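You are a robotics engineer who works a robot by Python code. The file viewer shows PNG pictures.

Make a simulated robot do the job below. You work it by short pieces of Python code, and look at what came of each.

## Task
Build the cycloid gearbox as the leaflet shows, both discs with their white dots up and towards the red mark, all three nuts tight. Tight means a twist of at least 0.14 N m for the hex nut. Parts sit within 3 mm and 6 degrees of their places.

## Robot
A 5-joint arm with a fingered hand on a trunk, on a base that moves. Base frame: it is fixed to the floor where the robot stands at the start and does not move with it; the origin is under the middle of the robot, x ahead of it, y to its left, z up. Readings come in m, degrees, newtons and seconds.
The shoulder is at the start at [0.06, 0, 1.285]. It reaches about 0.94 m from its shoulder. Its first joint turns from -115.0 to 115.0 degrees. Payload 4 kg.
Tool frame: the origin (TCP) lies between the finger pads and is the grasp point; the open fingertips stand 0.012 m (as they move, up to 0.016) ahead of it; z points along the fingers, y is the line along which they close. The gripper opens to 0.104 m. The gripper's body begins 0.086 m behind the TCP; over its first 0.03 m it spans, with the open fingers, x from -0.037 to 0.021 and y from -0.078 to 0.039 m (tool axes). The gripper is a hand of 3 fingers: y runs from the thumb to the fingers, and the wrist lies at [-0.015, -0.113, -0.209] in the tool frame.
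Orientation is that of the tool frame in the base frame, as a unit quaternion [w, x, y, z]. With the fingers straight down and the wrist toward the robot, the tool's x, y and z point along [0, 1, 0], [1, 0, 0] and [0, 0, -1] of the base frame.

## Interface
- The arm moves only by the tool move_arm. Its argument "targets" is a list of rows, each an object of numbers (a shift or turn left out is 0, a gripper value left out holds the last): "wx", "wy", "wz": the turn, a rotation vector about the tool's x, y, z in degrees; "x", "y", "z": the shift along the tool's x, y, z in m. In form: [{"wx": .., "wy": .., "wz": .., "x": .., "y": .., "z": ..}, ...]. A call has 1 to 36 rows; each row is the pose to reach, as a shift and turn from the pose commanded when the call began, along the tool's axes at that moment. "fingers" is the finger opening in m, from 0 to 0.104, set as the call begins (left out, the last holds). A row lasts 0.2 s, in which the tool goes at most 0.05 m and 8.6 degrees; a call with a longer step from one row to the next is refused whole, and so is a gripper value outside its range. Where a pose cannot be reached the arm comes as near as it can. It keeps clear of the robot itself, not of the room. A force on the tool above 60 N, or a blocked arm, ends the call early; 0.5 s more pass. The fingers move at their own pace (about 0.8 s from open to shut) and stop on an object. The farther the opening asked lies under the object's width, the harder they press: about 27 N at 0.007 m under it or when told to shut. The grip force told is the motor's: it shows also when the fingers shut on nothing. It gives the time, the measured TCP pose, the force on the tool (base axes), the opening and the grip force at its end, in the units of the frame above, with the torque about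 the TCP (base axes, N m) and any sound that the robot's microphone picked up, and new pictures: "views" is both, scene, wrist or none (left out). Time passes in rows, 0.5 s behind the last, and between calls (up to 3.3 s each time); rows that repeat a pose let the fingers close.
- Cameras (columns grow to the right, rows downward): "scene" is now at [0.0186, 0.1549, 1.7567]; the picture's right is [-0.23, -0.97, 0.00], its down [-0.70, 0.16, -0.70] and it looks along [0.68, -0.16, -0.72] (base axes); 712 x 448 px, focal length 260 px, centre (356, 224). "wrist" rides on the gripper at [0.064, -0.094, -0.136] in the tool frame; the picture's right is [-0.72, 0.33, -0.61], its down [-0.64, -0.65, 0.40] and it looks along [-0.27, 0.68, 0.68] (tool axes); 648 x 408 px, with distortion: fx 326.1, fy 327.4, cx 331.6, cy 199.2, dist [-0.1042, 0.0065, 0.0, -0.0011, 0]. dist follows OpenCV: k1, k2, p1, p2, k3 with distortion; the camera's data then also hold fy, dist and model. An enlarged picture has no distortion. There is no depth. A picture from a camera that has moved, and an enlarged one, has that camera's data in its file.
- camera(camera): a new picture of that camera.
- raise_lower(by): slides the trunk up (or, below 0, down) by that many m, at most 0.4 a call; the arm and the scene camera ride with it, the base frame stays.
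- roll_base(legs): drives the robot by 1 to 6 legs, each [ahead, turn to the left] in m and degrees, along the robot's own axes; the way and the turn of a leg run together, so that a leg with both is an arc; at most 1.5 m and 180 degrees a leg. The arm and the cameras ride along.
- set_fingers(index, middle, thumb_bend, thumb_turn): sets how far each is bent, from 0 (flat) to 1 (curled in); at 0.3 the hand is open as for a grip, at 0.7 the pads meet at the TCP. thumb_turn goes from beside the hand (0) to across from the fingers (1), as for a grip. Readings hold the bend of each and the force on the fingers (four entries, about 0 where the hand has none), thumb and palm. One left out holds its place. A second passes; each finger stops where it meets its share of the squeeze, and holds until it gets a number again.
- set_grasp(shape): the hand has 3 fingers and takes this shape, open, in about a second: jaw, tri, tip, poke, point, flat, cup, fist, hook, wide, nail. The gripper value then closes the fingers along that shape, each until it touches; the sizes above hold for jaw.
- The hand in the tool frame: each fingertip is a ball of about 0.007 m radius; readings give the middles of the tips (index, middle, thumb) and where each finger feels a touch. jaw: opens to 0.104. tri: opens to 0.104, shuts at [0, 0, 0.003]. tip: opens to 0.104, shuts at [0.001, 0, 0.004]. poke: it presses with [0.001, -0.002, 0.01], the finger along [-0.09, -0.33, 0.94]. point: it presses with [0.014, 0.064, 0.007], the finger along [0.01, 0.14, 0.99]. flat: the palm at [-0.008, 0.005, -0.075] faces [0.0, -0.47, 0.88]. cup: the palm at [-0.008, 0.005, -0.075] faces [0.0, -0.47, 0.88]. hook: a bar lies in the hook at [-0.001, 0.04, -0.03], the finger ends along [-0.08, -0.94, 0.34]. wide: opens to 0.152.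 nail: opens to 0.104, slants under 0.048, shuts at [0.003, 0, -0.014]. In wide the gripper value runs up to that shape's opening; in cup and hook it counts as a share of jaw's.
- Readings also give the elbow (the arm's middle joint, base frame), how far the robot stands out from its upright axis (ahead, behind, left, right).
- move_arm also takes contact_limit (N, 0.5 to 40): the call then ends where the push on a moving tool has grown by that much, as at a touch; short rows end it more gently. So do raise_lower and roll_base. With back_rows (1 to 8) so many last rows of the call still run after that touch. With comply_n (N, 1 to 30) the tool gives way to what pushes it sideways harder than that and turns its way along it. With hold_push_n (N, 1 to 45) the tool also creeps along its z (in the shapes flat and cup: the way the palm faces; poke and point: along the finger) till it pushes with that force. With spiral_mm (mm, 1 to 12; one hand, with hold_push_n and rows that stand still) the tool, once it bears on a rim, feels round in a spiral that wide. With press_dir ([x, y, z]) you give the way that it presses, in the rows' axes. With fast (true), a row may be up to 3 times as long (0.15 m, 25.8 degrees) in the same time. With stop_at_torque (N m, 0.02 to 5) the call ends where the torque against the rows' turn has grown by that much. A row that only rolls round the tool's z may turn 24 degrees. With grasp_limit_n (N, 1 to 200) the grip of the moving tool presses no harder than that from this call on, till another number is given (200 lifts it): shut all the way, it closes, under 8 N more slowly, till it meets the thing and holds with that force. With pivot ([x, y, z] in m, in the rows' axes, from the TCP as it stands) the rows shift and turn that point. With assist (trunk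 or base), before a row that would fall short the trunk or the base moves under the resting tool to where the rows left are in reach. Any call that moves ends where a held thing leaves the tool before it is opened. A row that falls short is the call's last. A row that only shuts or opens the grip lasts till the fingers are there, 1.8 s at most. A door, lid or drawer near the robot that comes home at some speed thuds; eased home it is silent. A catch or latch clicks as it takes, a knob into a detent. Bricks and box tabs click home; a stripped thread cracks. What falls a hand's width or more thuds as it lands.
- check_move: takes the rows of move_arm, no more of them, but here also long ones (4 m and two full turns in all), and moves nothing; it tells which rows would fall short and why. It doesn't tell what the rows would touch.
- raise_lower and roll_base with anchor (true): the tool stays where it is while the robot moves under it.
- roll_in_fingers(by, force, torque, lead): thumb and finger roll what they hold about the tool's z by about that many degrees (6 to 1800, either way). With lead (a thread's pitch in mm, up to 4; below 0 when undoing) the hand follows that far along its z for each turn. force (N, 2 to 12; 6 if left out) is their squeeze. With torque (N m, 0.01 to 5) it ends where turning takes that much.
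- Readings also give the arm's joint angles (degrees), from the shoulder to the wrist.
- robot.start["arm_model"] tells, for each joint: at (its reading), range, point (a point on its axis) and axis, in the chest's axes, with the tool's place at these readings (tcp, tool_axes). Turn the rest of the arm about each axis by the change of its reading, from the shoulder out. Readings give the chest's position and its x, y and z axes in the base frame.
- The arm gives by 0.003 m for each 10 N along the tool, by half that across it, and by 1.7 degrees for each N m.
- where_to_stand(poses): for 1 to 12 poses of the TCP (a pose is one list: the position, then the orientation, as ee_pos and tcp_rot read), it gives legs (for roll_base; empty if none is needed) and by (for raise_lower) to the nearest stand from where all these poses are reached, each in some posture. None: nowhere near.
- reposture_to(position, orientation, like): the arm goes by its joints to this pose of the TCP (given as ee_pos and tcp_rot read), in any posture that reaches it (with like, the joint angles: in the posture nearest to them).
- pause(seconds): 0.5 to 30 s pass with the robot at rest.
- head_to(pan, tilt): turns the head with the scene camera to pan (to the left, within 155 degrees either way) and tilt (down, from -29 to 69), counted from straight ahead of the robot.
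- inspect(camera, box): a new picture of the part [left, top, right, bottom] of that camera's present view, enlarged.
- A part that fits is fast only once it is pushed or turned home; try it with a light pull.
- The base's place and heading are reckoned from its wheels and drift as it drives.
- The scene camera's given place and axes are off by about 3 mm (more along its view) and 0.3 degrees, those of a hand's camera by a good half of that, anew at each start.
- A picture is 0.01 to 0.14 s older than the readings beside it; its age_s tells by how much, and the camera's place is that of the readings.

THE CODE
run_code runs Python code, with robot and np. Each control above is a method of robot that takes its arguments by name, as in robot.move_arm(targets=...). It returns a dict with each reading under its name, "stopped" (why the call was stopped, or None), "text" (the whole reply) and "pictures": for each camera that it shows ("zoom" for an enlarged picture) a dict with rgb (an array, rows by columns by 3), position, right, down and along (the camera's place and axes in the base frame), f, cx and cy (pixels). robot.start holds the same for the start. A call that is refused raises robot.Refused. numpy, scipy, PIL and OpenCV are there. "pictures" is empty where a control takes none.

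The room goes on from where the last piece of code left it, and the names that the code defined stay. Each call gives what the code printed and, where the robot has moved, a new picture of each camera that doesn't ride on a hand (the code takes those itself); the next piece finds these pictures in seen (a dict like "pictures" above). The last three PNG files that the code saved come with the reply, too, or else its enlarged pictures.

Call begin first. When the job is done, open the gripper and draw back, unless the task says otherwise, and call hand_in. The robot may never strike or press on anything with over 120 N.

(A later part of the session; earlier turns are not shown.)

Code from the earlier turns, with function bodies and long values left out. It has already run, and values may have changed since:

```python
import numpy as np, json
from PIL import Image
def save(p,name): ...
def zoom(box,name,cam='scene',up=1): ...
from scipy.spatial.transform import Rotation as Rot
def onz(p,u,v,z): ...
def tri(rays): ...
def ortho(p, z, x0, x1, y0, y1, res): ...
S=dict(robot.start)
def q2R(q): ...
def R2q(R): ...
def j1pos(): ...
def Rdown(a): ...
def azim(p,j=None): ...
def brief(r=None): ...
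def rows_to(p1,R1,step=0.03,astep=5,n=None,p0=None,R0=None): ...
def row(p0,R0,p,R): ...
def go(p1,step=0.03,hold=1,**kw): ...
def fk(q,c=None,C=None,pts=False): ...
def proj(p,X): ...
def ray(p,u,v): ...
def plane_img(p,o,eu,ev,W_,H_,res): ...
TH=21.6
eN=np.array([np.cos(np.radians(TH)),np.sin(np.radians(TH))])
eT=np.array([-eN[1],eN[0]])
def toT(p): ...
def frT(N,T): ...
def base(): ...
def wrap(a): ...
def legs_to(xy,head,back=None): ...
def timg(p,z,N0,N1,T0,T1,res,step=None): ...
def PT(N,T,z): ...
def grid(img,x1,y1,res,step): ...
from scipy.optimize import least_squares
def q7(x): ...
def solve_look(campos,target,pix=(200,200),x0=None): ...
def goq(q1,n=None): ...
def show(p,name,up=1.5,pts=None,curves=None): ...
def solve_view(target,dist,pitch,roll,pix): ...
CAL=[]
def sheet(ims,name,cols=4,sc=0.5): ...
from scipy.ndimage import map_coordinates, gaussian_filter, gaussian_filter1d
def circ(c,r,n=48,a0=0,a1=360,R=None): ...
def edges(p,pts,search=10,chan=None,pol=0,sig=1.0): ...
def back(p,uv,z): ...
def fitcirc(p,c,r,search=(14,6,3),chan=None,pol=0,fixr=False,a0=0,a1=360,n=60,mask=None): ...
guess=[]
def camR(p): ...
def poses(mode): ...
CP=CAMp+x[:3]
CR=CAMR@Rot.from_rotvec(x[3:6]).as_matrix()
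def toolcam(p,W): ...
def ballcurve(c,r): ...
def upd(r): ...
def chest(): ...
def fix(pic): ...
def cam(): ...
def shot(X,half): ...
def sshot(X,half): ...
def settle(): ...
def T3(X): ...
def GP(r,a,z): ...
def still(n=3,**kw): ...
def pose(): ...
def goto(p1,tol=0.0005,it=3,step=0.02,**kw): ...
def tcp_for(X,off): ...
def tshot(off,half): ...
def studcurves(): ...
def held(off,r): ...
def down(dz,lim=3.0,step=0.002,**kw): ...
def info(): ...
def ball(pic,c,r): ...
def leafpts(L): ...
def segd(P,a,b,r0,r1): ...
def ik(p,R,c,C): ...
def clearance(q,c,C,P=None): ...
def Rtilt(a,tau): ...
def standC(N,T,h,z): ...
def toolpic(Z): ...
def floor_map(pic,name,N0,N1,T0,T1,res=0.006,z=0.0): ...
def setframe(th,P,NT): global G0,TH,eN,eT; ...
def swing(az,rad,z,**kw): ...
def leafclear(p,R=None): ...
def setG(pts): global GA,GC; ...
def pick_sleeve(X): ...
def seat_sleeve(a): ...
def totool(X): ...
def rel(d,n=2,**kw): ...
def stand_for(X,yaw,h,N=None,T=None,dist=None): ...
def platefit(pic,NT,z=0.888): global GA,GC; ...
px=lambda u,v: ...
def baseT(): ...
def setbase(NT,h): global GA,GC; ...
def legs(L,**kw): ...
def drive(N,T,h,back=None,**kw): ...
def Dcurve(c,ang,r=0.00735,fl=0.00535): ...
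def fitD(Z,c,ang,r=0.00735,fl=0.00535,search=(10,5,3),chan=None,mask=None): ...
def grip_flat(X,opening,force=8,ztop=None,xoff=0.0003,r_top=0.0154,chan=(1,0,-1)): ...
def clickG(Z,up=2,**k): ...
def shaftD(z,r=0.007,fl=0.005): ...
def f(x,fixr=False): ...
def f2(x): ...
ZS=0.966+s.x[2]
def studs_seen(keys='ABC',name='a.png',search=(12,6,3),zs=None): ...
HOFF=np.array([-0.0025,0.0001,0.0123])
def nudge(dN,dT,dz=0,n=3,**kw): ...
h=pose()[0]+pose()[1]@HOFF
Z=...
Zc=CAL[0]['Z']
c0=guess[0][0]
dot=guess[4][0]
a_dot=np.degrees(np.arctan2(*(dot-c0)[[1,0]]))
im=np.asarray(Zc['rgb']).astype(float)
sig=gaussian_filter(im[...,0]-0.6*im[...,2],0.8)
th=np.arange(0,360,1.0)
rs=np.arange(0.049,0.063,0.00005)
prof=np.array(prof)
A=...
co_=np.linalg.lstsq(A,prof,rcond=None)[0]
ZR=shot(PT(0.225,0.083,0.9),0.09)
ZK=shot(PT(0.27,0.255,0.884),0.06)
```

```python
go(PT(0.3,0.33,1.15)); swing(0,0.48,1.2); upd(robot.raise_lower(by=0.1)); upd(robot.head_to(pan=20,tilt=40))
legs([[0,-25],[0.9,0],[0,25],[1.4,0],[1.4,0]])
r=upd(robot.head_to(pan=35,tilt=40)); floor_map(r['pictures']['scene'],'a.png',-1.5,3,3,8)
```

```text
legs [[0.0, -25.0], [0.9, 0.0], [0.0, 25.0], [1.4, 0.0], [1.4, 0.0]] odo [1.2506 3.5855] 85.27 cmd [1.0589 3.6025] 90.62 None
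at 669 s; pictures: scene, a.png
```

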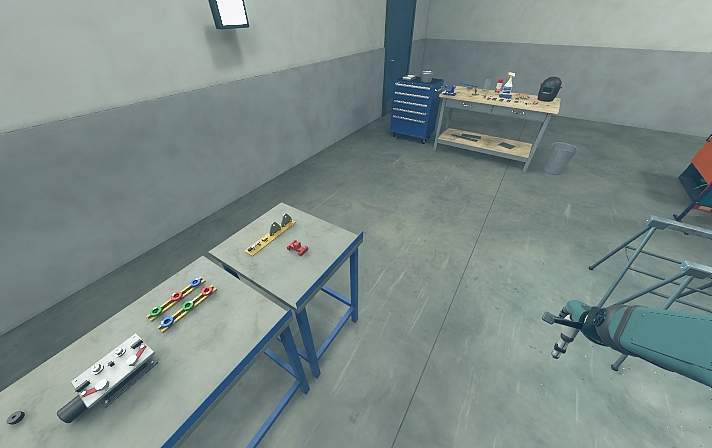

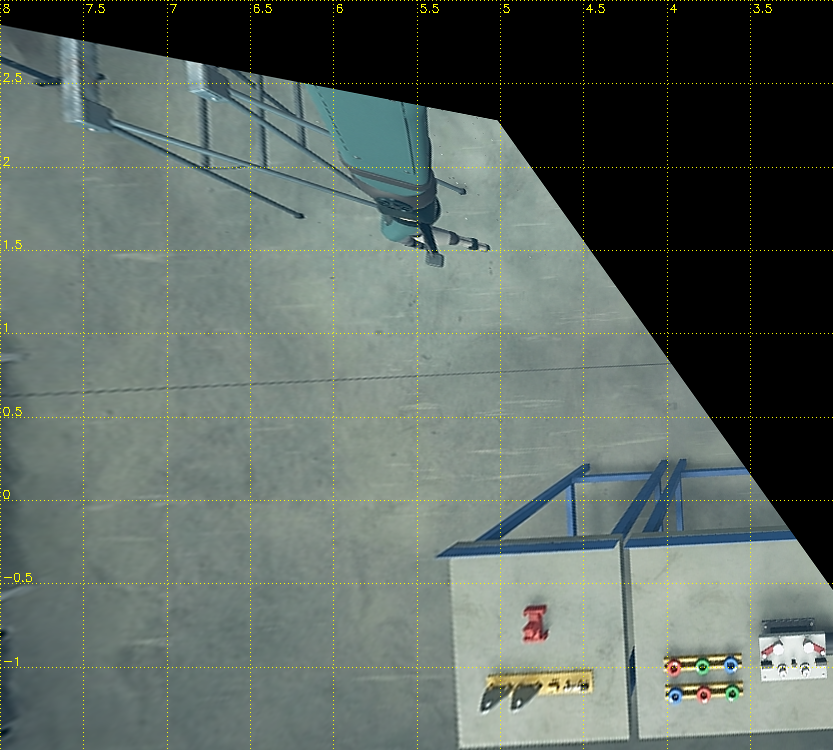

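```python
setframe(TH+2.6,frT(0.21,4.48),(0.335,4.52)); x,h=baseT(); print(x,h)
d=np.array([1.1,5.3])-x; a=np.degrees(np.arctan2(d[1],d[0]))
legs([[0,a-h],[np.linalg.norm(d)/2,0],[np.linalg.norm(d)/2,0],[0,180-a],[1.03,0],[1.03,0]])
r=upd(robot.head_to(pan=90,tilt=40)); floor_map(r['pictures']['scene'],'a.png',-2.2,1,0,6)
```

```text
[1.14302155 3.60309634] 88.02322015765674
legs [[0.0, 3.429], [0.849, 0.0], [0.849, 0.0], [0.0, 88.548], [1.03, 0.0], [1.03, 0.0]] odo [-0.9714  5.3336] 177.69 cmd [-0.96  5.3 ] -180.0 None
at 694 s; pictures: scene, a.png
```

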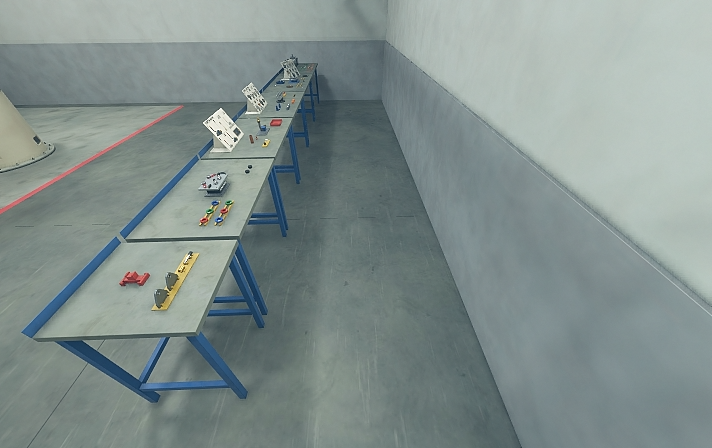

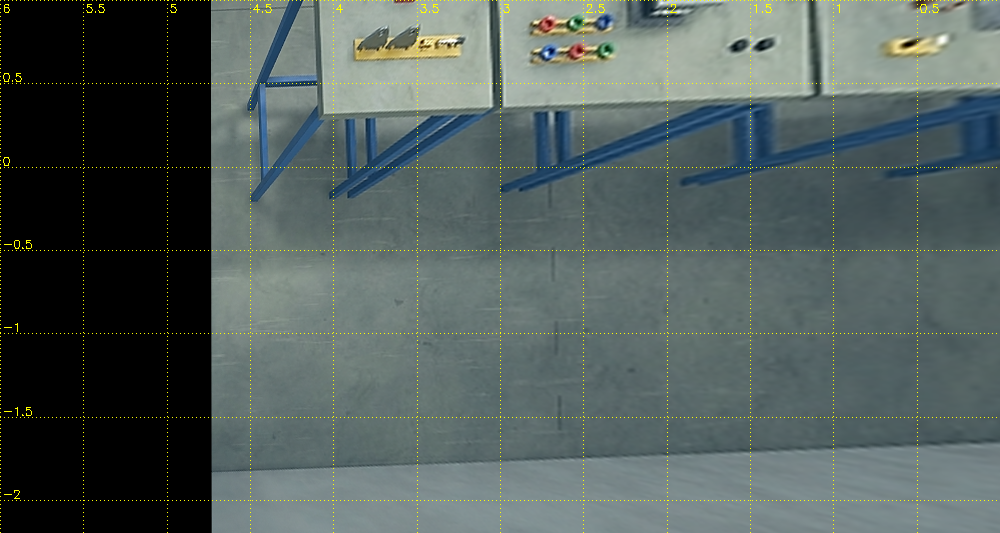

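```python
setframe(TH+2.2,frT(-0.19,4.47),(-0.215,4.52)); x,h=baseT(); print(x,h)
legs([[0,wrap(-90-h)],[1.35,0],[1.35,0]])
r=upd(robot.head_to(pan=30,tilt=40)); Image.fromarray(timg(r['pictures']['scene'],0.88,-1,1,-1.5,3,0.004,0.25)).save('a.png')
```

```text
[-0.95308045  5.37895044] 177.7877501767971
legs [[0.0, 92.212], [1.35, 0.0], [1.35, 0.0]] odo [-0.8864  2.7251] -89.65 cmd [-0.9531  2.679 ] -90.0 None
at 712 s; pictures: scene, a.png
```

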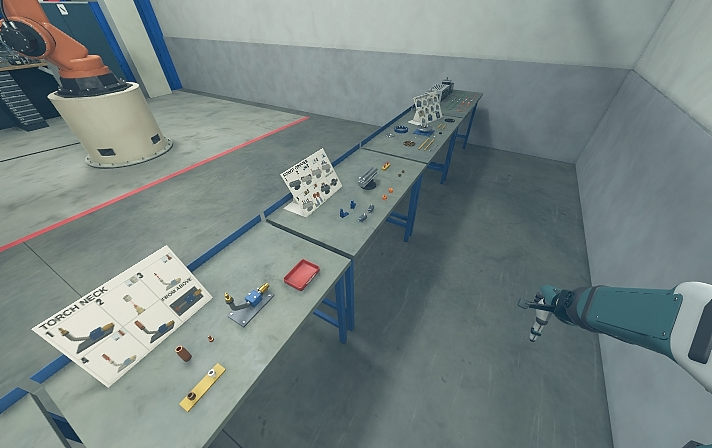

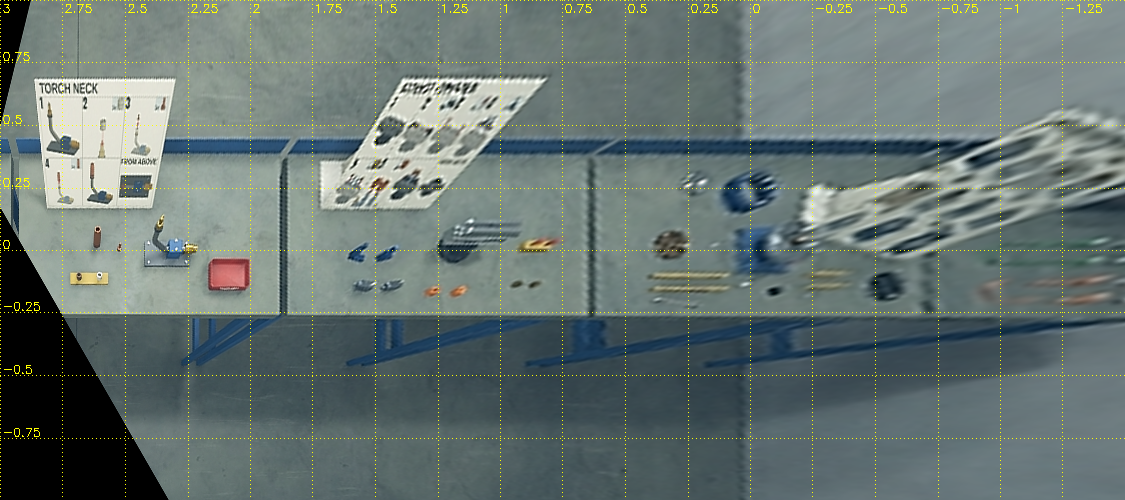

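```python
setframe(TH,frT(0,-0.03),(0,0))
b,r_=stand_for(PT(0.025,0.361,0.889),40.1,0,N=-0.47); print(b,r_)
x,h=baseT(); L=x[1]-b[1]
legs([[L/2,0],[L/2,0],[0,90]])
swing(-50,0.48,1.25)
r=upd(robot.head_to(pan=0,tilt=45)); Zs=sshot(PT(0.05,0.15,0.9),0.25)
Image.fromarray(timg(Zs,0.888,-0.25,0.37,-0.2,0.52,0.0007,0.05)).save('b.png')
```

```text
[-0.47      -0.0250446] 0.5814012606725599
legs [[1.368, 0.0], [1.368, 0.0], [0.0, 90.0]] odo [-0.9636 -0.0083] 0.35 cmd [-0.9532 -0.025 ] -0.02 None
at 735 s; pictures: scene, b.png
```

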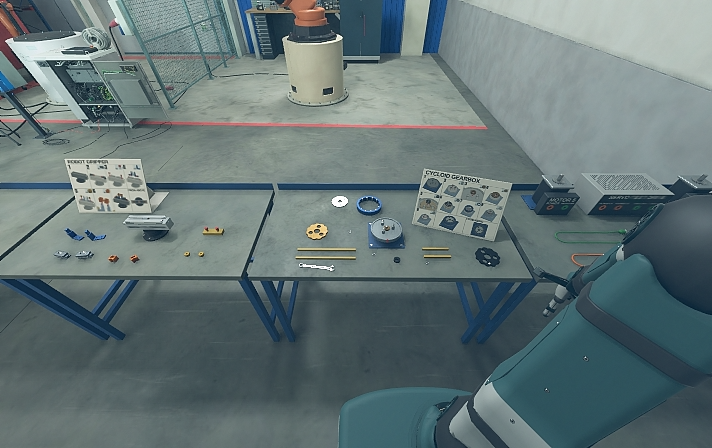

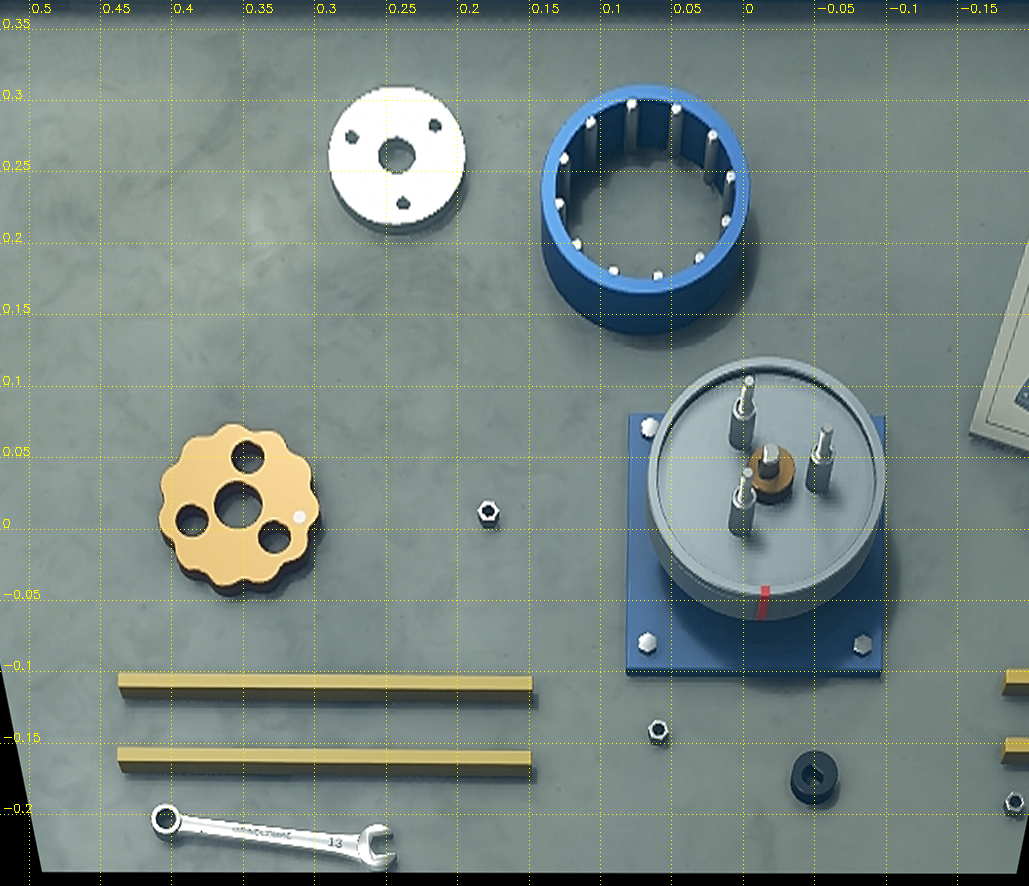

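```python
setframe(TH-0.4,frT(-0.009,-0.009),(0,0))
swing(0,0.45,1.25)
b,r_=stand_for(PT(0.025,0.361,0.889),40.1,0,N=-0.47); drive(b[0],b[1],0)
upd(robot.raise_lower(by=-0.1)); upd(robot.set_grasp(shape='wide'))
swing(35,0.52,1.1,fingers=0.135); go(PT(0.03,0.30,1.0),hold=3); settle(); info()
def disc_curve(c,adot,off=0.0,n=265):
    t=np.linspace(0,360,n); ph=np.radians(11*(t-8.18)); r=0.05455+off+0.00243*np.cos(ph)-0.00025*np.cos(2*ph); a=np.radians(t+adot)
    return np.array(c)+np.stack([r*np.cos(a),r*np.sin(a),0*a],1)
def disc_pts(c,adot): return [np.array(c)+0.034*np.array([np.cos(np.radians(adot+k)),np.sin(np.radians(adot+k)),0]) for k in (-30,90,210)]
def fit_disc(Z,c,adot,chan,search=(16,8,3),freez=False,use=(0,1,2,3,4,5),rh=(0.0168,0.01155),tilt=False):
    c=np.array(c,float); tl=np.zeros(2)
    def curves(c,adot,tl):
        cv=[circ(c,rh[0],60)]+[circ(x,rh[1],44) for x in disc_pts(c,adot)]+[disc_curve(c,adot)]+[circ(c+0.044*np.array([np.cos(np.radians(adot)),np.sin(np.radians(adot)),0]),0.0045,20)]
        Rm=Rot.from_rotvec([tl[0],tl[1],0]).as_matrix(); return [(cv[i]-c)@Rm.T+c for i in use]
    for se in search:
        E=[];Nn=[];Wt=[]
        for i,cv in zip(use,curves(c,adot,tl)):
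            uv,w=edges(Z,cv,se,chan if i<5 else (0,0,1)); u0=proj(Z,cv); t=np.gradient(u0,axis=0); t/=np.linalg.norm(t,axis=1,keepdims=True)
            E.append(uv);Nn.append(np.stack([-t[:,1],t[:,0]],1));Wt.append(w)
        E=np.vstack(E);Nn=np.vstack(Nn);Wt=np.concatenate(Wt); ok=Wt>0.25*np.median(Wt[Wt>0]); z0=c[2]
        def f(x):
            u=proj(Z,np.vstack(curves(np.r_[x[:2],x[2] if freez else z0],x[3],x[4:] if tilt else np.zeros(2)))); return np.r_[((u-E)*Nn).sum(1)[ok],(x[2]-z0)*10,x[4:]*0.1]
        s=least_squares(f,np.r_[c,adot,tl],loss='cauchy',f_scale=1.0 if se>4 else 0.5,x_scale=[1e-3,1e-3,1e-3,1,.01,.01]); c=np.r_[s.x[:2],s.x[2] if freez else z0]; adot=s.x[3]; tl=s.x[4:] if tilt else tl
    return c,adot,float(np.median(np.abs(s.fun))),curves(c,adot,tl),np.degrees(tl)
Z=shot(PT(0.025,0.361,0.889),0.07)
c,ad,e,cv,_=fit_disc(Z,PT(0.025,0.361,0.8895),TH-100.2,(1,0,-0.6),search=(25,12,6,3)); print(T3(c),wrap(ad-TH),e,'yaw',wrap(azim(c)-TH))
c2,ad2,e,cv,_=fit_disc(Z,c,ad,(1,0,-0.6),search=(3,3),freez=True); print(T3(c2),wrap(ad2-TH),e)
show(Z,'a.png',curves=cv)
```

```text
legs [[0.0, -0.62], [0.474, 0.0], [0.0, 0.279]] odo [-0.4752 -0.0262] 0.1 cmd [-0.47  -0.025] -0.0 None
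t750 TCP [0.0291 0.3015 1.0013] yawT 34.84 tilt [ 0.03 -0.04] F [0.8, 0.1, -0.2] T [-0.01, 0.02, -0.02] op 0.1343 gf 0.0 ff [0.0, 0.0, 0.0, 0.0, 0.0, 0.0] | stops so far: 1
[0.0292 0.3591 0.8895] -101.42312944022643 0.6372970337195649 yaw 39.511078461563244
[0.0287 0.3587 0.891 ] -101.51065506546341 0.13923561977524476
at 750 s; pictures: scene, a.png
```

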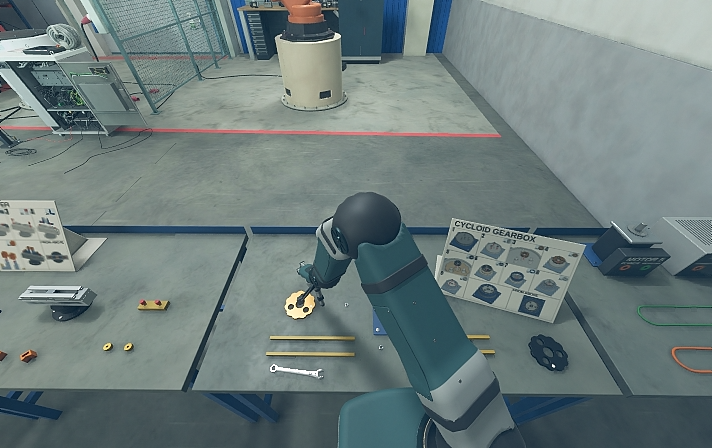

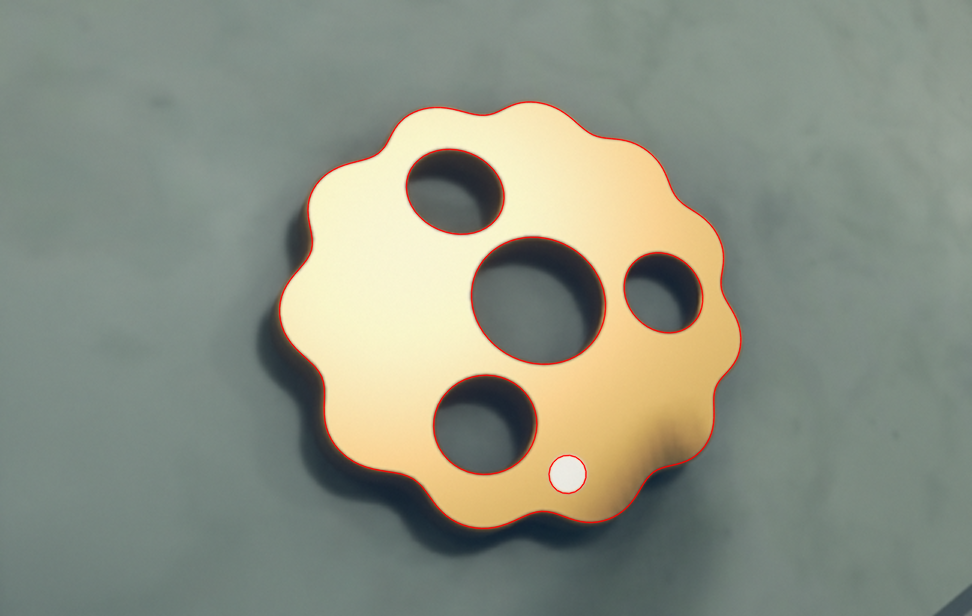

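```python
DO=c2; DOa=ad2
still(4,fingers=0.122); print(S['opening'],S['fingertips'])
g=tcp_for(np.r_[DO[:2],0.90],[-0.0012,-0.0003,0.0])
goto(g+[0,0,0.03],it=1); r=down(0.028,lim=3,step=0.004); goto(g,it=1); settle(); info()
Z=shot(DO,0.07); c,ad,e,cv,_=fit_disc(Z,DO,DOa,(1,0,-0.6),search=(8,4,3),freez=True); print(totool(c).round(4),T3(c),wrap(ad-TH),e); show(Z,'a.png',curves=cv)
t=totool(c); rel([t[0]+0.0012,t[1]+0.0003,0],3)
r=down(0.02,lim=1.5,step=0.001); info(); print(S['fingertips'],S.get('touch'))
show(cam(),'b.png')
```

```text
0.1227 [[0.0059, 0.0661, -0.0023], [-0.0101, 0.0684, -0.0011], [-0.0004, -0.0682, -0.0043]]
t757 TCP [0.0282 0.3596 0.9003] yawT 40.05 tilt [-0.25 -0.09] F [-1.0, 0.5, -0.7] T [-0.02, 0.03, -0.01] op 0.1227 gf 0.1 ff [0.0, 0.0, 0.0, 0.1, 0.0, 0.0] | stops so far: 1
[-0.001  -0.0003  0.0092] [0.0286 0.3586 0.8911] -101.45190860850587 0.24070203091702996
t762 TCP [0.0285 0.3603 0.8866] yawT 39.98 tilt [-0.28 -0.01] F [0.0, 0.3, 0.1] T [0.05, -0.03, 0.05] op 0.1232 gf 0.1 ff [0.0, 0.3, 0.1, 0.0, 0.0, 0.0] | stops so far: 1
stopped in row 16: touch
[[0.0059, 0.0661, -0.0023], [-0.0102, 0.0682, -0.0023], [-0.0004, -0.0682, -0.0043]] [None, [-0.0061, 0.0706, 0.0054], None]
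at 762 s; pictures: scene, a.png, b.png
```

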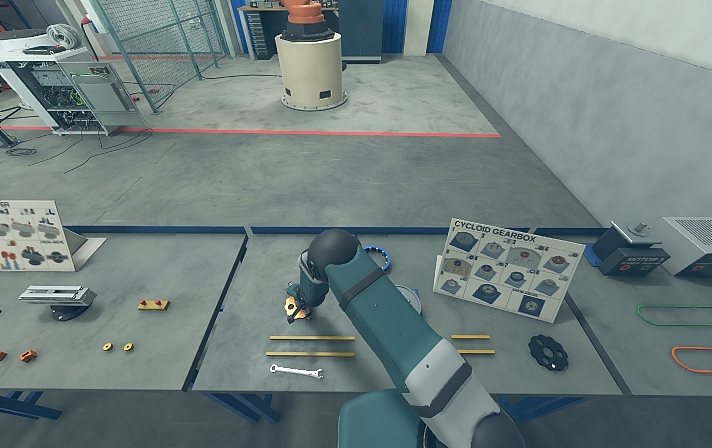

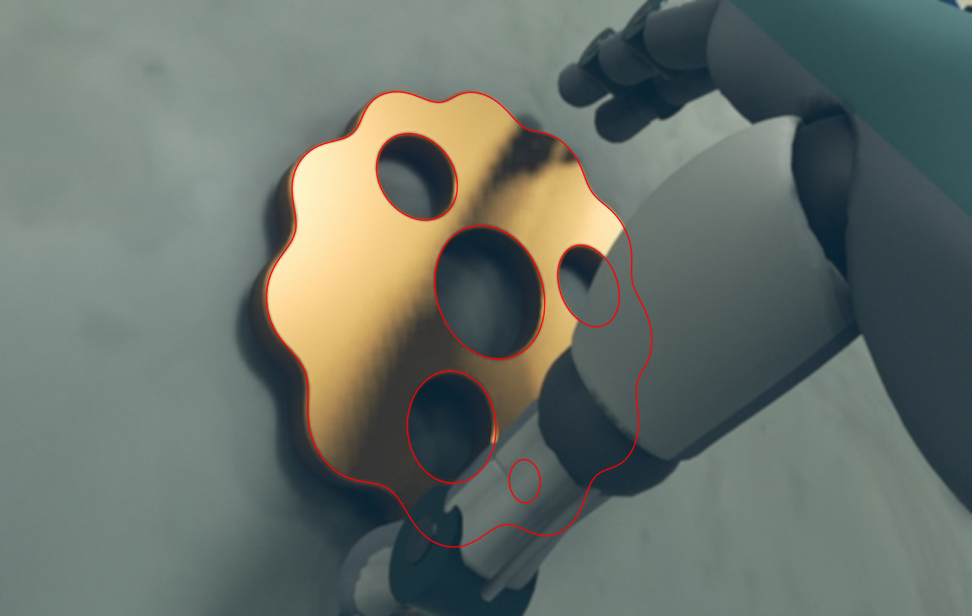

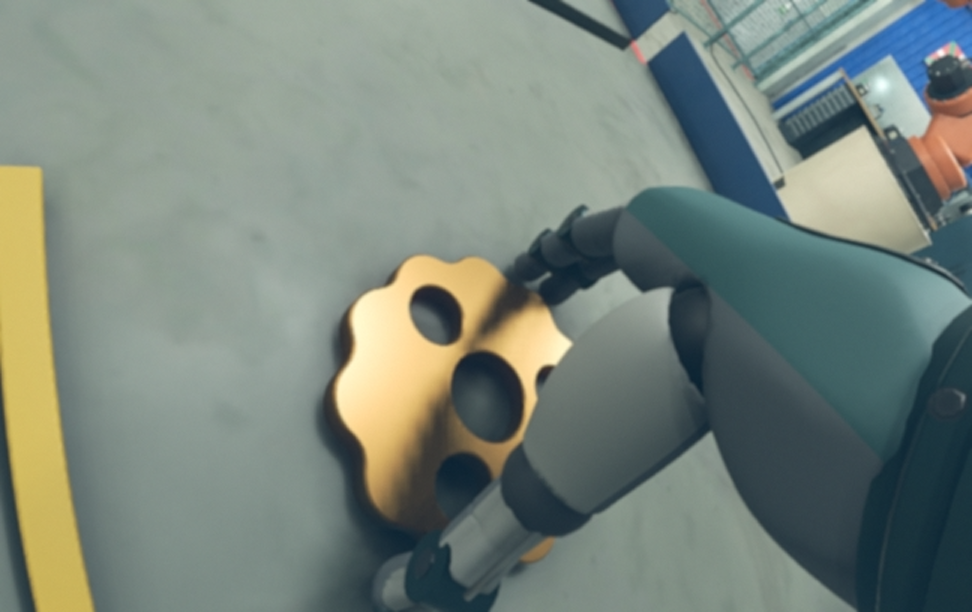

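```python
r=upd(robot.move_arm(targets=[dict(x=0.0)]*10,fingers=0.09,grasp_limit_n=14,hold_push_n=2)); info(); print(S['fingertips'],S.get('touch')); zg=pose()[0][2]
r=upd(robot.move_arm(targets=[dict(z=-0.002*k) for k in (1,2,3,4,6,8,8,8,8)])); info(); print(S['fingertips'],S.get('touch'))
def tshot(off,half):
    p,R=pose(); Z=shot(p+R@np.array(off),half); q={k:v for k,v in Z.items() if isinstance(k,str)}
    M=np.array([[0,1,0],[1,0,0],[0,0,-1.]]); C_=M@CR
    q.update(position=M@CP,right=C_[:,0],down=C_[:,1],along=C_[:,2]); return q
Zt=tshot([0,0,0],0.07)
c,ad,e,cv,tl=fit_disc(Zt,[0,-0.001,0.891-zg],-141.4,(1,0,-0.6),search=(14,8,4,3),freez=True,tilt=True); print(c.round(4),ad,e,tl); show(Zt,'a.png',curves=cv)
```

```text
t764 TCP [0.0275 0.3609 0.8913] yawT 40.09 tilt [-0.25 -0.02] F [-1.6, 0.0, 0.6] T [0.02, -0.03, 0.02] op 0.1006 gf 14.5 ff [8.6, 3.9, 0.0, 0.0, 12.1, 0.0] | stops so far: 1
[[0.0075, 0.0577, 0.0028], [-0.0113, 0.0603, 0.0035], [0.0, -0.0598, 0.0009]] [[0.0051, 0.053, 0.0008], [-0.0093, 0.0577, 0.0055], [-0.0014, -0.0544, 0.0013]]
t766 TCP [0.0271 0.3605 0.9054] yawT 40.03 tilt [-0.22 -0.13] F [0.5, -0.3, -0.3] T [-0.02, -0.03, 0.0] op 0.0916 gf 0.1 ff [0.0, 0.0, 0.0, 0.1, 0.1, 0.1] | stops so far: 1
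stopped in row 8: the held thing left the tool; the commanded pose is now the measured one
[[0.0063, 0.0516, 0.0036], [-0.0107, 0.0522, 0.0038], [0.0003, -0.0526, 0.0042]] [[0.0051, 0.053, 0.0008], [-0.0093, 0.0577, 0.0055], [-0.0014, -0.0544, 0.0013]]
[ 0.0021 -0.0024 -0.0037] -138.54217326649055 1.9479691686450484 [ 8.04506449 -2.21181509]
at 766 s; pictures: scene, a.png
```

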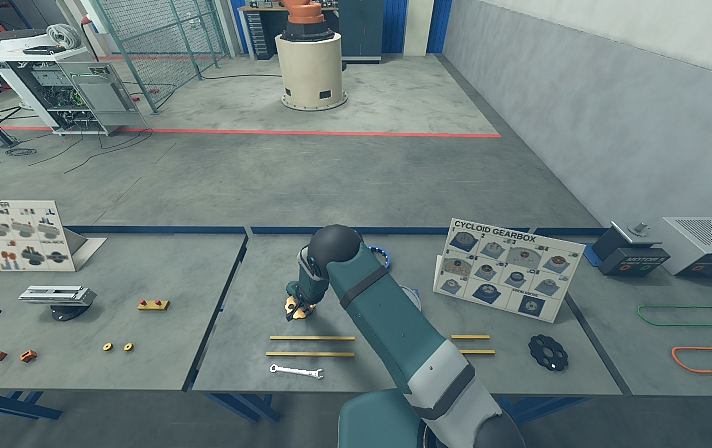

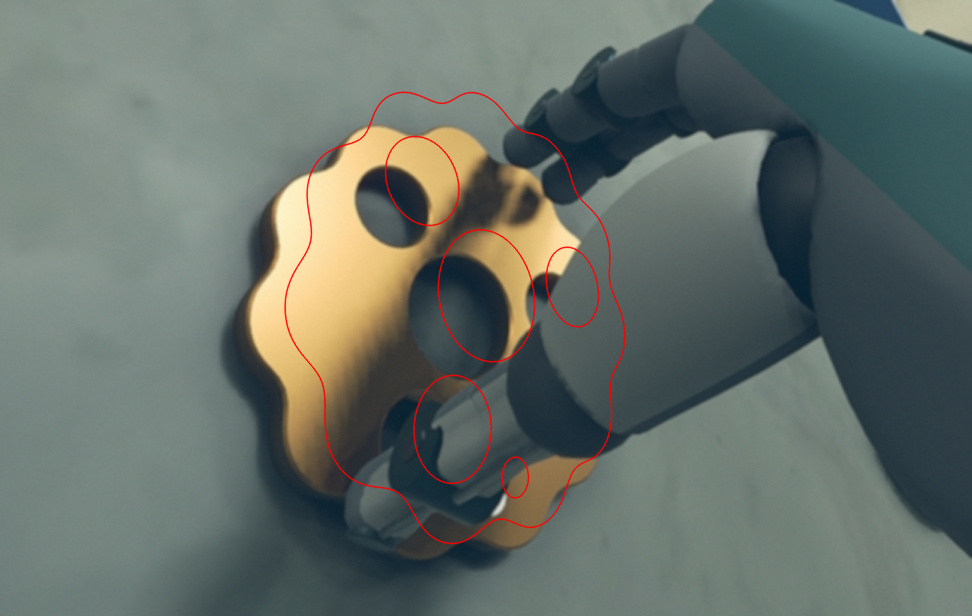

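```python
still(4,fingers=0.122)
p,R=pose(); go(p+[0,0,0.01],hold=2); settle()
Z=shot(DO,0.07); c,ad,e,cv,_=fit_disc(Z,DO,DOa,(1,0,-0.6),search=(16,8,4,3),freez=True); print(totool(c).round(4),T3(c),wrap(ad-TH),e); show(Z,'a.png',curves=cv)
DO=c; DOa=ad
def gopose(p1,tau=0.0,n=3,hold=2,**kw):
    p0,R0=pose(); R1=Rtilt(azim(p1),tau); rows=rows_to(p1,R1,n=max(n,int(np.ceil(np.linalg.norm(p1-p0)/0.02))))
    return upd(robot.move_arm(targets=rows+[rows[-1]]*hold,**kw))
g=tcp_for(np.r_[DO[:2],0.90],[-0.0012,-0.0003,0.0])
gopose(g,-1.1,fingers=0.118); gopose(g,-1.1,n=1); info(); print(S['fingertips'])
r=down(0.02,lim=2,step=0.001); info(); print(S['fingertips'],S.get('touch'))
def tipsz(): p,R=pose(); return [round(float((p+R@np.array(t))[2]),4) for t in S['fingertips']]
r=upd(robot.move_arm(targets=[dict(x=0.0)]*6,fingers=0.11,hold_push_n=6)); info(); print(S['fingertips'],S.get('touch'),tipsz())
```

```text
[-0.0037 -0.0002  0.0235] [0.0286 0.3578 0.8908] -102.4232899283194 0.2590850119576549
t771 TCP [0.0285 0.3593 0.9001] yawT 39.39 tilt [0.11 1.29] F [0.7, -0.5, 0.0] T [-0.05, -0.03, 0.0] op 0.1162 gf 0.0 ff [0.1, 0.0, 0.1, 0.0, 0.0, 0.0] | stops so far: 1
[[0.0061, 0.0655, -0.0007], [-0.0105, 0.0658, -0.0002], [-0.0002, -0.0665, -0.0021]]
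t775 TCP [0.029  0.3589 0.8863] yawT 39.32 tilt [0.11 1.23] F [-0.7, -0.5, 1.0] T [-0.03, 0.0, -0.01] op 0.1167 gf 0.1 ff [0.0, 0.2, 0.0, 0.0, 0.7, 0.0] | stops so far: 1
stopped in row 16: touch
[[0.0061, 0.0655, -0.0007], [-0.0105, 0.0658, -0.0002], [-0.0002, -0.0665, -0.0021]] [None, None, [0.0002, -0.0664, 0.005]]
t776 TCP [0.0293 0.3592 0.8879] yawT 39.43 tilt [0.11 0.93] F [-1.9, -1.9, 7.9] T [-0.27, 0.2, -0.02] op 0.1134 gf 13.5 ff [5.2, 3.4, 0.1, 0.0, 13.1, 0.0] | stops so far: 1
[[0.0063, 0.0571, 0.0023], [-0.0109, 0.0603, 0.0005], [-0.0001, -0.0594, -0.001]] [[0.0043, 0.0543, 0.0008], [-0.0105, 0.0598, 0.0071], [-0.0003, -0.0589, 0.0024]] [0.8865, 0.8883, 0.8879]
at 777 s; pictures: scene, a.png
```

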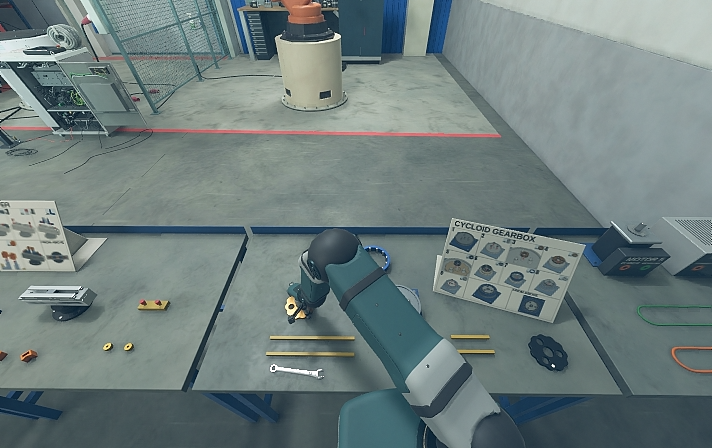

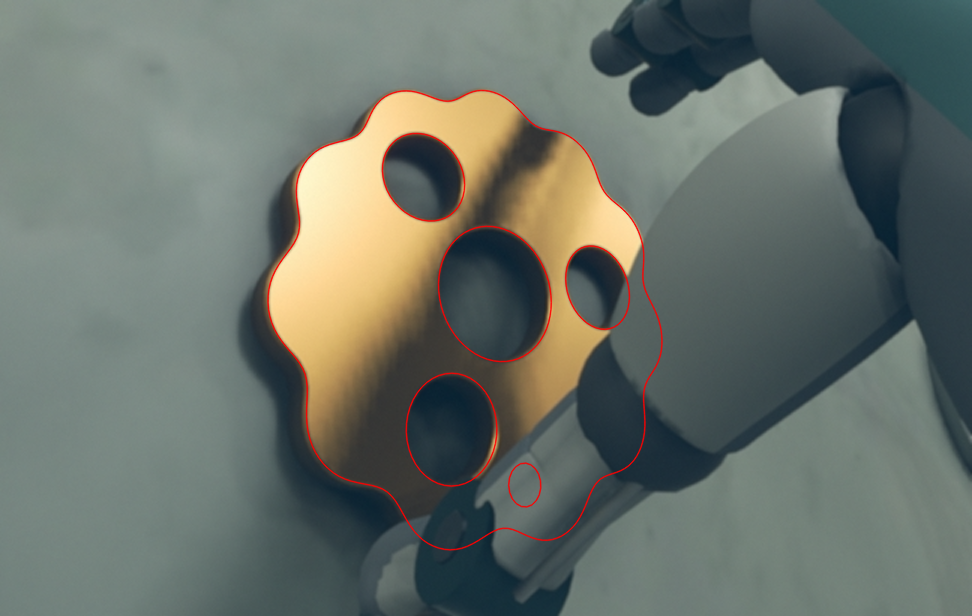

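```python
for k in range(3):
    r=upd(robot.move_arm(targets=[dict(z=-0.001),dict(z=-0.002)]+[dict(z=-0.003)]*4)); info(); print(S['fingertips'],S.get('touch'),tipsz())
    if r['stopped']: break
Z=shot(DO,0.07); c,ad,e,cv,tl=fit_disc(Z,DO+[0,0,0.003],DOa,(1,0,-0.6),search=(16,8,4,3),freez=True,tilt=True); print(totool(c).round(4),T3(c),wrap(ad-TH),e,tl); show(Z,'a.png',curves=cv)
```

```text
t778 TCP [0.0295 0.3594 0.8885] yawT 39.42 tilt [0.14 1.21] F [0.0, -0.9, 1.4] T [-0.04, 0.03, -0.01] op 0.1113 gf 4.1 ff [0.8, 0.0, 0.1, 0.1, 1.4, 0.0] | stops so far: 1
[[0.0061, 0.0584, 0.0016], [-0.0109, 0.0628, 0.0023], [-0.0004, -0.062, 0.0004]] [[0.003, 0.0528, 0.0012], None, [-0.0005, -0.0569, 0.002]] [0.8881, 0.8875, 0.8868]
t780 TCP [0.0305 0.3587 0.8919] yawT 39.38 tilt [0.09 1.25] F [-0.9, 0.8, 0.1] T [-0.03, 0.05, -0.03] op 0.1083 gf 0.6 ff [0.8, 0.1, 0.1, 0.0, 0.9, 0.0] | stops so far: 1
[[0.0064, 0.0586, 0.0023], [-0.011, 0.0597, 0.003], [0.0006, -0.0619, 0.0008]] [[0.004, 0.0542, 0.0034], None, [-0.0015, -0.0548, 0.0018]] [0.8909, 0.8902, 0.8898]
t781 TCP [0.0292 0.3585 0.8947] yawT 39.35 tilt [0.11 1.22] F [0.0, -0.1, 0.3] T [-0.01, -0.02, -0.01] op 0.1076 gf 0.0 ff [0.0, 0.0, 0.0, 0.0, 0.0, 0.1] | stops so far: 1
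stopped in row 6: the held thing left the tool; the commanded pose is now the measured one
[[0.0062, 0.0602, 0.0006], [-0.0111, 0.0618, 0.0025], [-0.001, -0.0622, -0.0003]] [[0.004, 0.0542, 0.0034], None, [-0.0015, -0.0548, 0.0018]] [0.8953, 0.8934, 0.8936]
[-0.0007 -0.0017  0.0045] [0.0284 0.3569 0.8902] -102.543115011102 0.24536083322714952 [-0.11645488 -0.01772824]
at 781 s; pictures: scene, a.png
```

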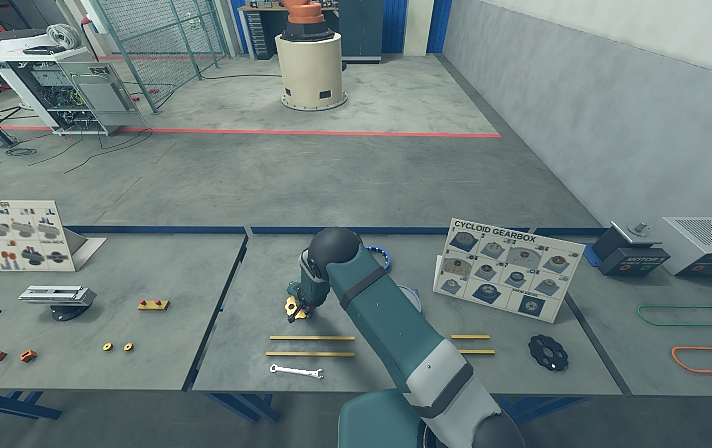

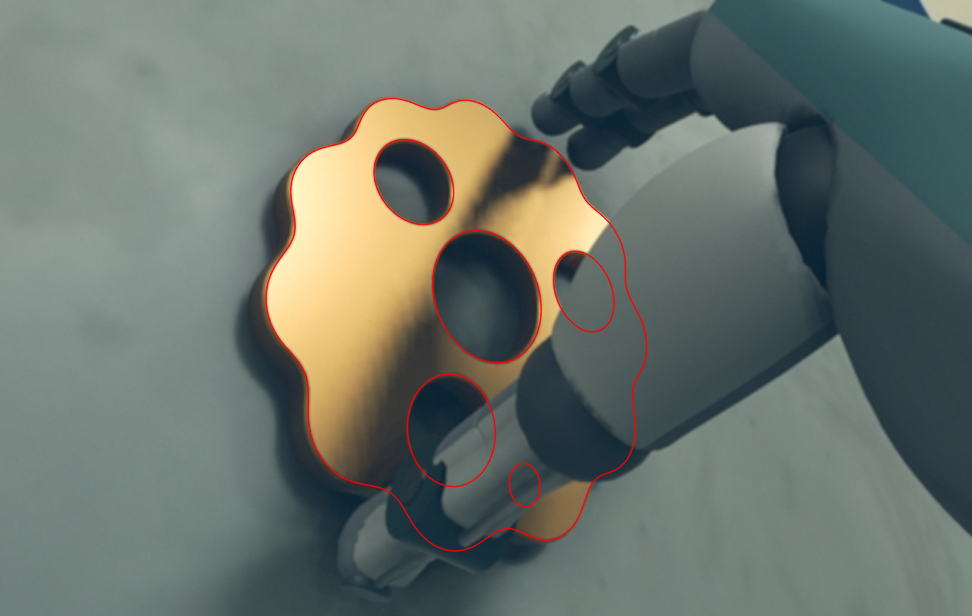

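```python
DO=c; DOa=ad
still(4,fingers=0.118)
g=tcp_for(np.r_[DO[:2],0.894],[-0.0015,-0.0003,0.0]); gopose(g,-1.0,n=1)
r=down(0.012,lim=2,step=0.001); info()
r=upd(robot.move_arm(targets=[dict(x=0.0)]*6,fingers=0.11,hold_push_n=5)); info(); print(tipsz())
r=still(8,fingers=0.08,grasp_limit_n=14); info(); print(S['fingertips'],S.get('touch'),tipsz())
for k in range(4):
    r=upd(robot.move_arm(targets=[dict(z=-0.001),dict(z=-0.002)]+[dict(z=-0.003)]*4)); info(); print(S['fingertips'],S.get('touch'),tipsz())
    if r['stopped']: break
Z=shot(DO,0.07); c,ad,e,cv,tl=fit_disc(Z,DO+[0,0,0.005],DOa,(1,0,-0.6),search=(16,8,4,3),freez=True,tilt=True); print(totool(c).round(4),T3(c),wrap(ad-TH),e,tl); show(Z,'a.png',curves=cv)
```

```text
t786 TCP [0.0275 0.3582 0.8862] yawT 39.42 tilt [0.13 1.18] F [-0.7, 0.2, 1.1] T [-0.06, 0.02, -0.01] op 0.1189 gf 0.0 ff [0.0, 0.1, 0.0, 0.0, 0.5, 0.0] | stops so far: 1
stopped in row 10: touch
t788 TCP [0.0283 0.36   0.8901] yawT 39.49 tilt [0.12 1.16] F [-0.7, 0.7, 6.8] T [0.03, -0.02, -0.02] op 0.1014 gf 1.8 ff [3.6, 1.7, 0.1, 0.0, 3.9, 0.1] | stops so far: 1
[0.8882, 0.8873, 0.8879]
t790 TCP [0.0268 0.3597 0.8908] yawT 39.59 tilt [0.07 1.06] F [-0.6, 0.0, 7.2] T [-0.09, 0.1, 0.06] op 0.1001 gf 13.9 ff [7.9, 5.5, 0.0, 0.0, 14.6, 0.0] | stops so far: 1
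[[0.0065, 0.0555, 0.0028], [-0.0108, 0.0587, 0.002], [-0.0002, -0.06, 0.0016]] [[0.0048, 0.0527, 0.0024], [-0.01, 0.0559, 0.0046], [0.0002, -0.0536, -0.0006]] [0.8891, 0.8899, 0.8881]
t791 TCP [0.0262 0.3588 0.8914] yawT 39.52 tilt [0.1 0.8] F [0.7, 1.8, 2.6] T [-0.12, 0.12, 0.08] op 0.1006 gf 13.9 ff [8.2, 6.1, 0.1, 0.1, 13.8, 0.0] | stops so far: 1
[[0.0064, 0.0572, 0.002], [-0.0108, 0.0587, 0.002], [-0.0002, -0.06, 0.0016]] [[0.0039, 0.0535, 0.0018], [-0.01, 0.0547, 0.0022], [0.0003, -0.0537, 0.0006]] [0.8902, 0.8902, 0.889]
t793 TCP [0.0262 0.3576 0.8907] yawT 39.39 tilt [0.12 0.67] F [0.1, 0.7, -2.3] T [-0.05, 0.08, -0.03] op 0.1033 gf 14.2 ff [9.2, 6.2, 0.0, 0.0, 14.4, 0.0] | stops so far: 1
[[0.0064, 0.0572, 0.002], [-0.0112, 0.0602, 0.0029], [0.0017, -0.0596, 0.0012]] [[0.0039, 0.0531, 0.0017], [-0.0101, 0.0558, 0.0029], [0.0002, -0.0547, 0.0014]] [0.8894, 0.8885, 0.8888]
t794 TCP [0.0269 0.3576 0.8942] yawT 39.45 tilt [0.12 1.06] F [-0.1, 0.3, -5.1] T [0.0, 0.03, 0.03] op 0.1033 gf 14.0 ff [8.3, 5.9, 0.0, 0.0, 13.4, 0.0] | stops so far: 1
[[0.0064, 0.0572, 0.002], [-0.0115, 0.0595, 0.0032], [-0.0006, -0.059, 0.0021]] [[0.0039, 0.0524, 0.0027], [-0.0102, 0.055, 0.0027], [-0.0001, -0.0532, 0.0029]] [0.8932, 0.892, 0.891]
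t796 TCP [0.0262 0.3585 0.9024] yawT 39.50 tilt [0.11 0.53] F [-1.0, -0.5, 2.8] T [-0.11, 0.09, 0.01] op 0.0739 gf 13.4 ff [0.0, 0.0, 0.0, 0.0, 3.4, 0.0] | stops so far: 1
stopped in row 6: the held thing left the tool; the commanded pose is now the measured one
[[0.0057, 0.038, 0.0054], [-0.011, 0.0436, 0.0042], [0.0005, -0.0354, 0.003]] [None, None, [0.0037, -0.041, 0.0127]] [0.8974, 0.8986, 0.8991]
[-0.0039 -0.003   0.0126] [0.0265 0.3537 0.8898] -103.61051590255619 0.29172490244797616 [-0.10137095 -0.03111502]
at 796 s; pictures: scene, a.png
```

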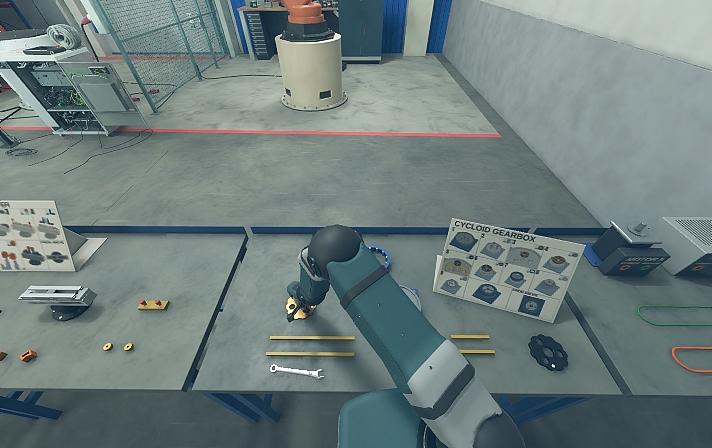

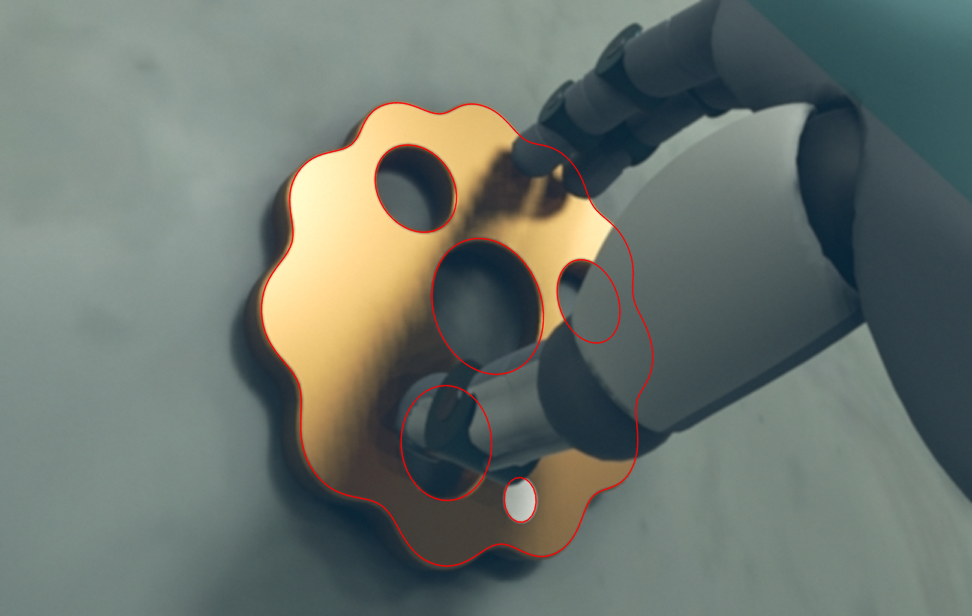

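```python
DO=c; DOa=ad
p,R=pose(); go(p+[0,0,0.02],step=0.006); go(p+[0,0,0.12])
upd(robot.set_grasp(shape='nail')); still(4,fingers=0.047); print(S['fingertips'],S['opening'])
x,h=baseT(); print(x,h, wrap(DOa-TH))
legs([[0,40]])
go(PT(0.02,0.31,0.98),hold=3); settle()
Z=shot(PT(0.0265,0.3537,0.89),0.07); c,ad,e,cv,_=fit_disc(Z,PT(0.0265,0.3537,0.8905),TH-103.6,(1,0,-0.6),search=(25,16,8,4,3),freez=True); print(T3(c),wrap(ad-TH),e,'yaw',wrap(azim(c)-TH),'valley',wrap(ad-TH+8.18+4*32.727)); show(Z,'a.png',curves=cv)
DO=c; DOa=ad
Zs=sshot(PT(-0.128,0.3,0.89),0.12); Image.fromarray(timg(Zs,0.89,-0.26,0.1,0.1,0.5,0.0005,0.02)).save('b.png')
```

```text
[[0.0014, 0.0301, -0.014], [-0.0088, -0.0038, -0.0461], [0.0004, -0.0317, -0.0149]] 0.0475
[-0.47124261 -0.02416374] -0.016804113365139983 -103.61051590255619
legs [[0, 40]] odo [-0.4716 -0.0242] 41.66 cmd [-0.4712 -0.0242] 39.98 None
[0.0317 0.3464 0.8897] -104.46934717522574 0.18821639324949077 yaw 34.504281979695804 valley 34.618652824774244
at 808 s; pictures: scene, a.png, b.png
```

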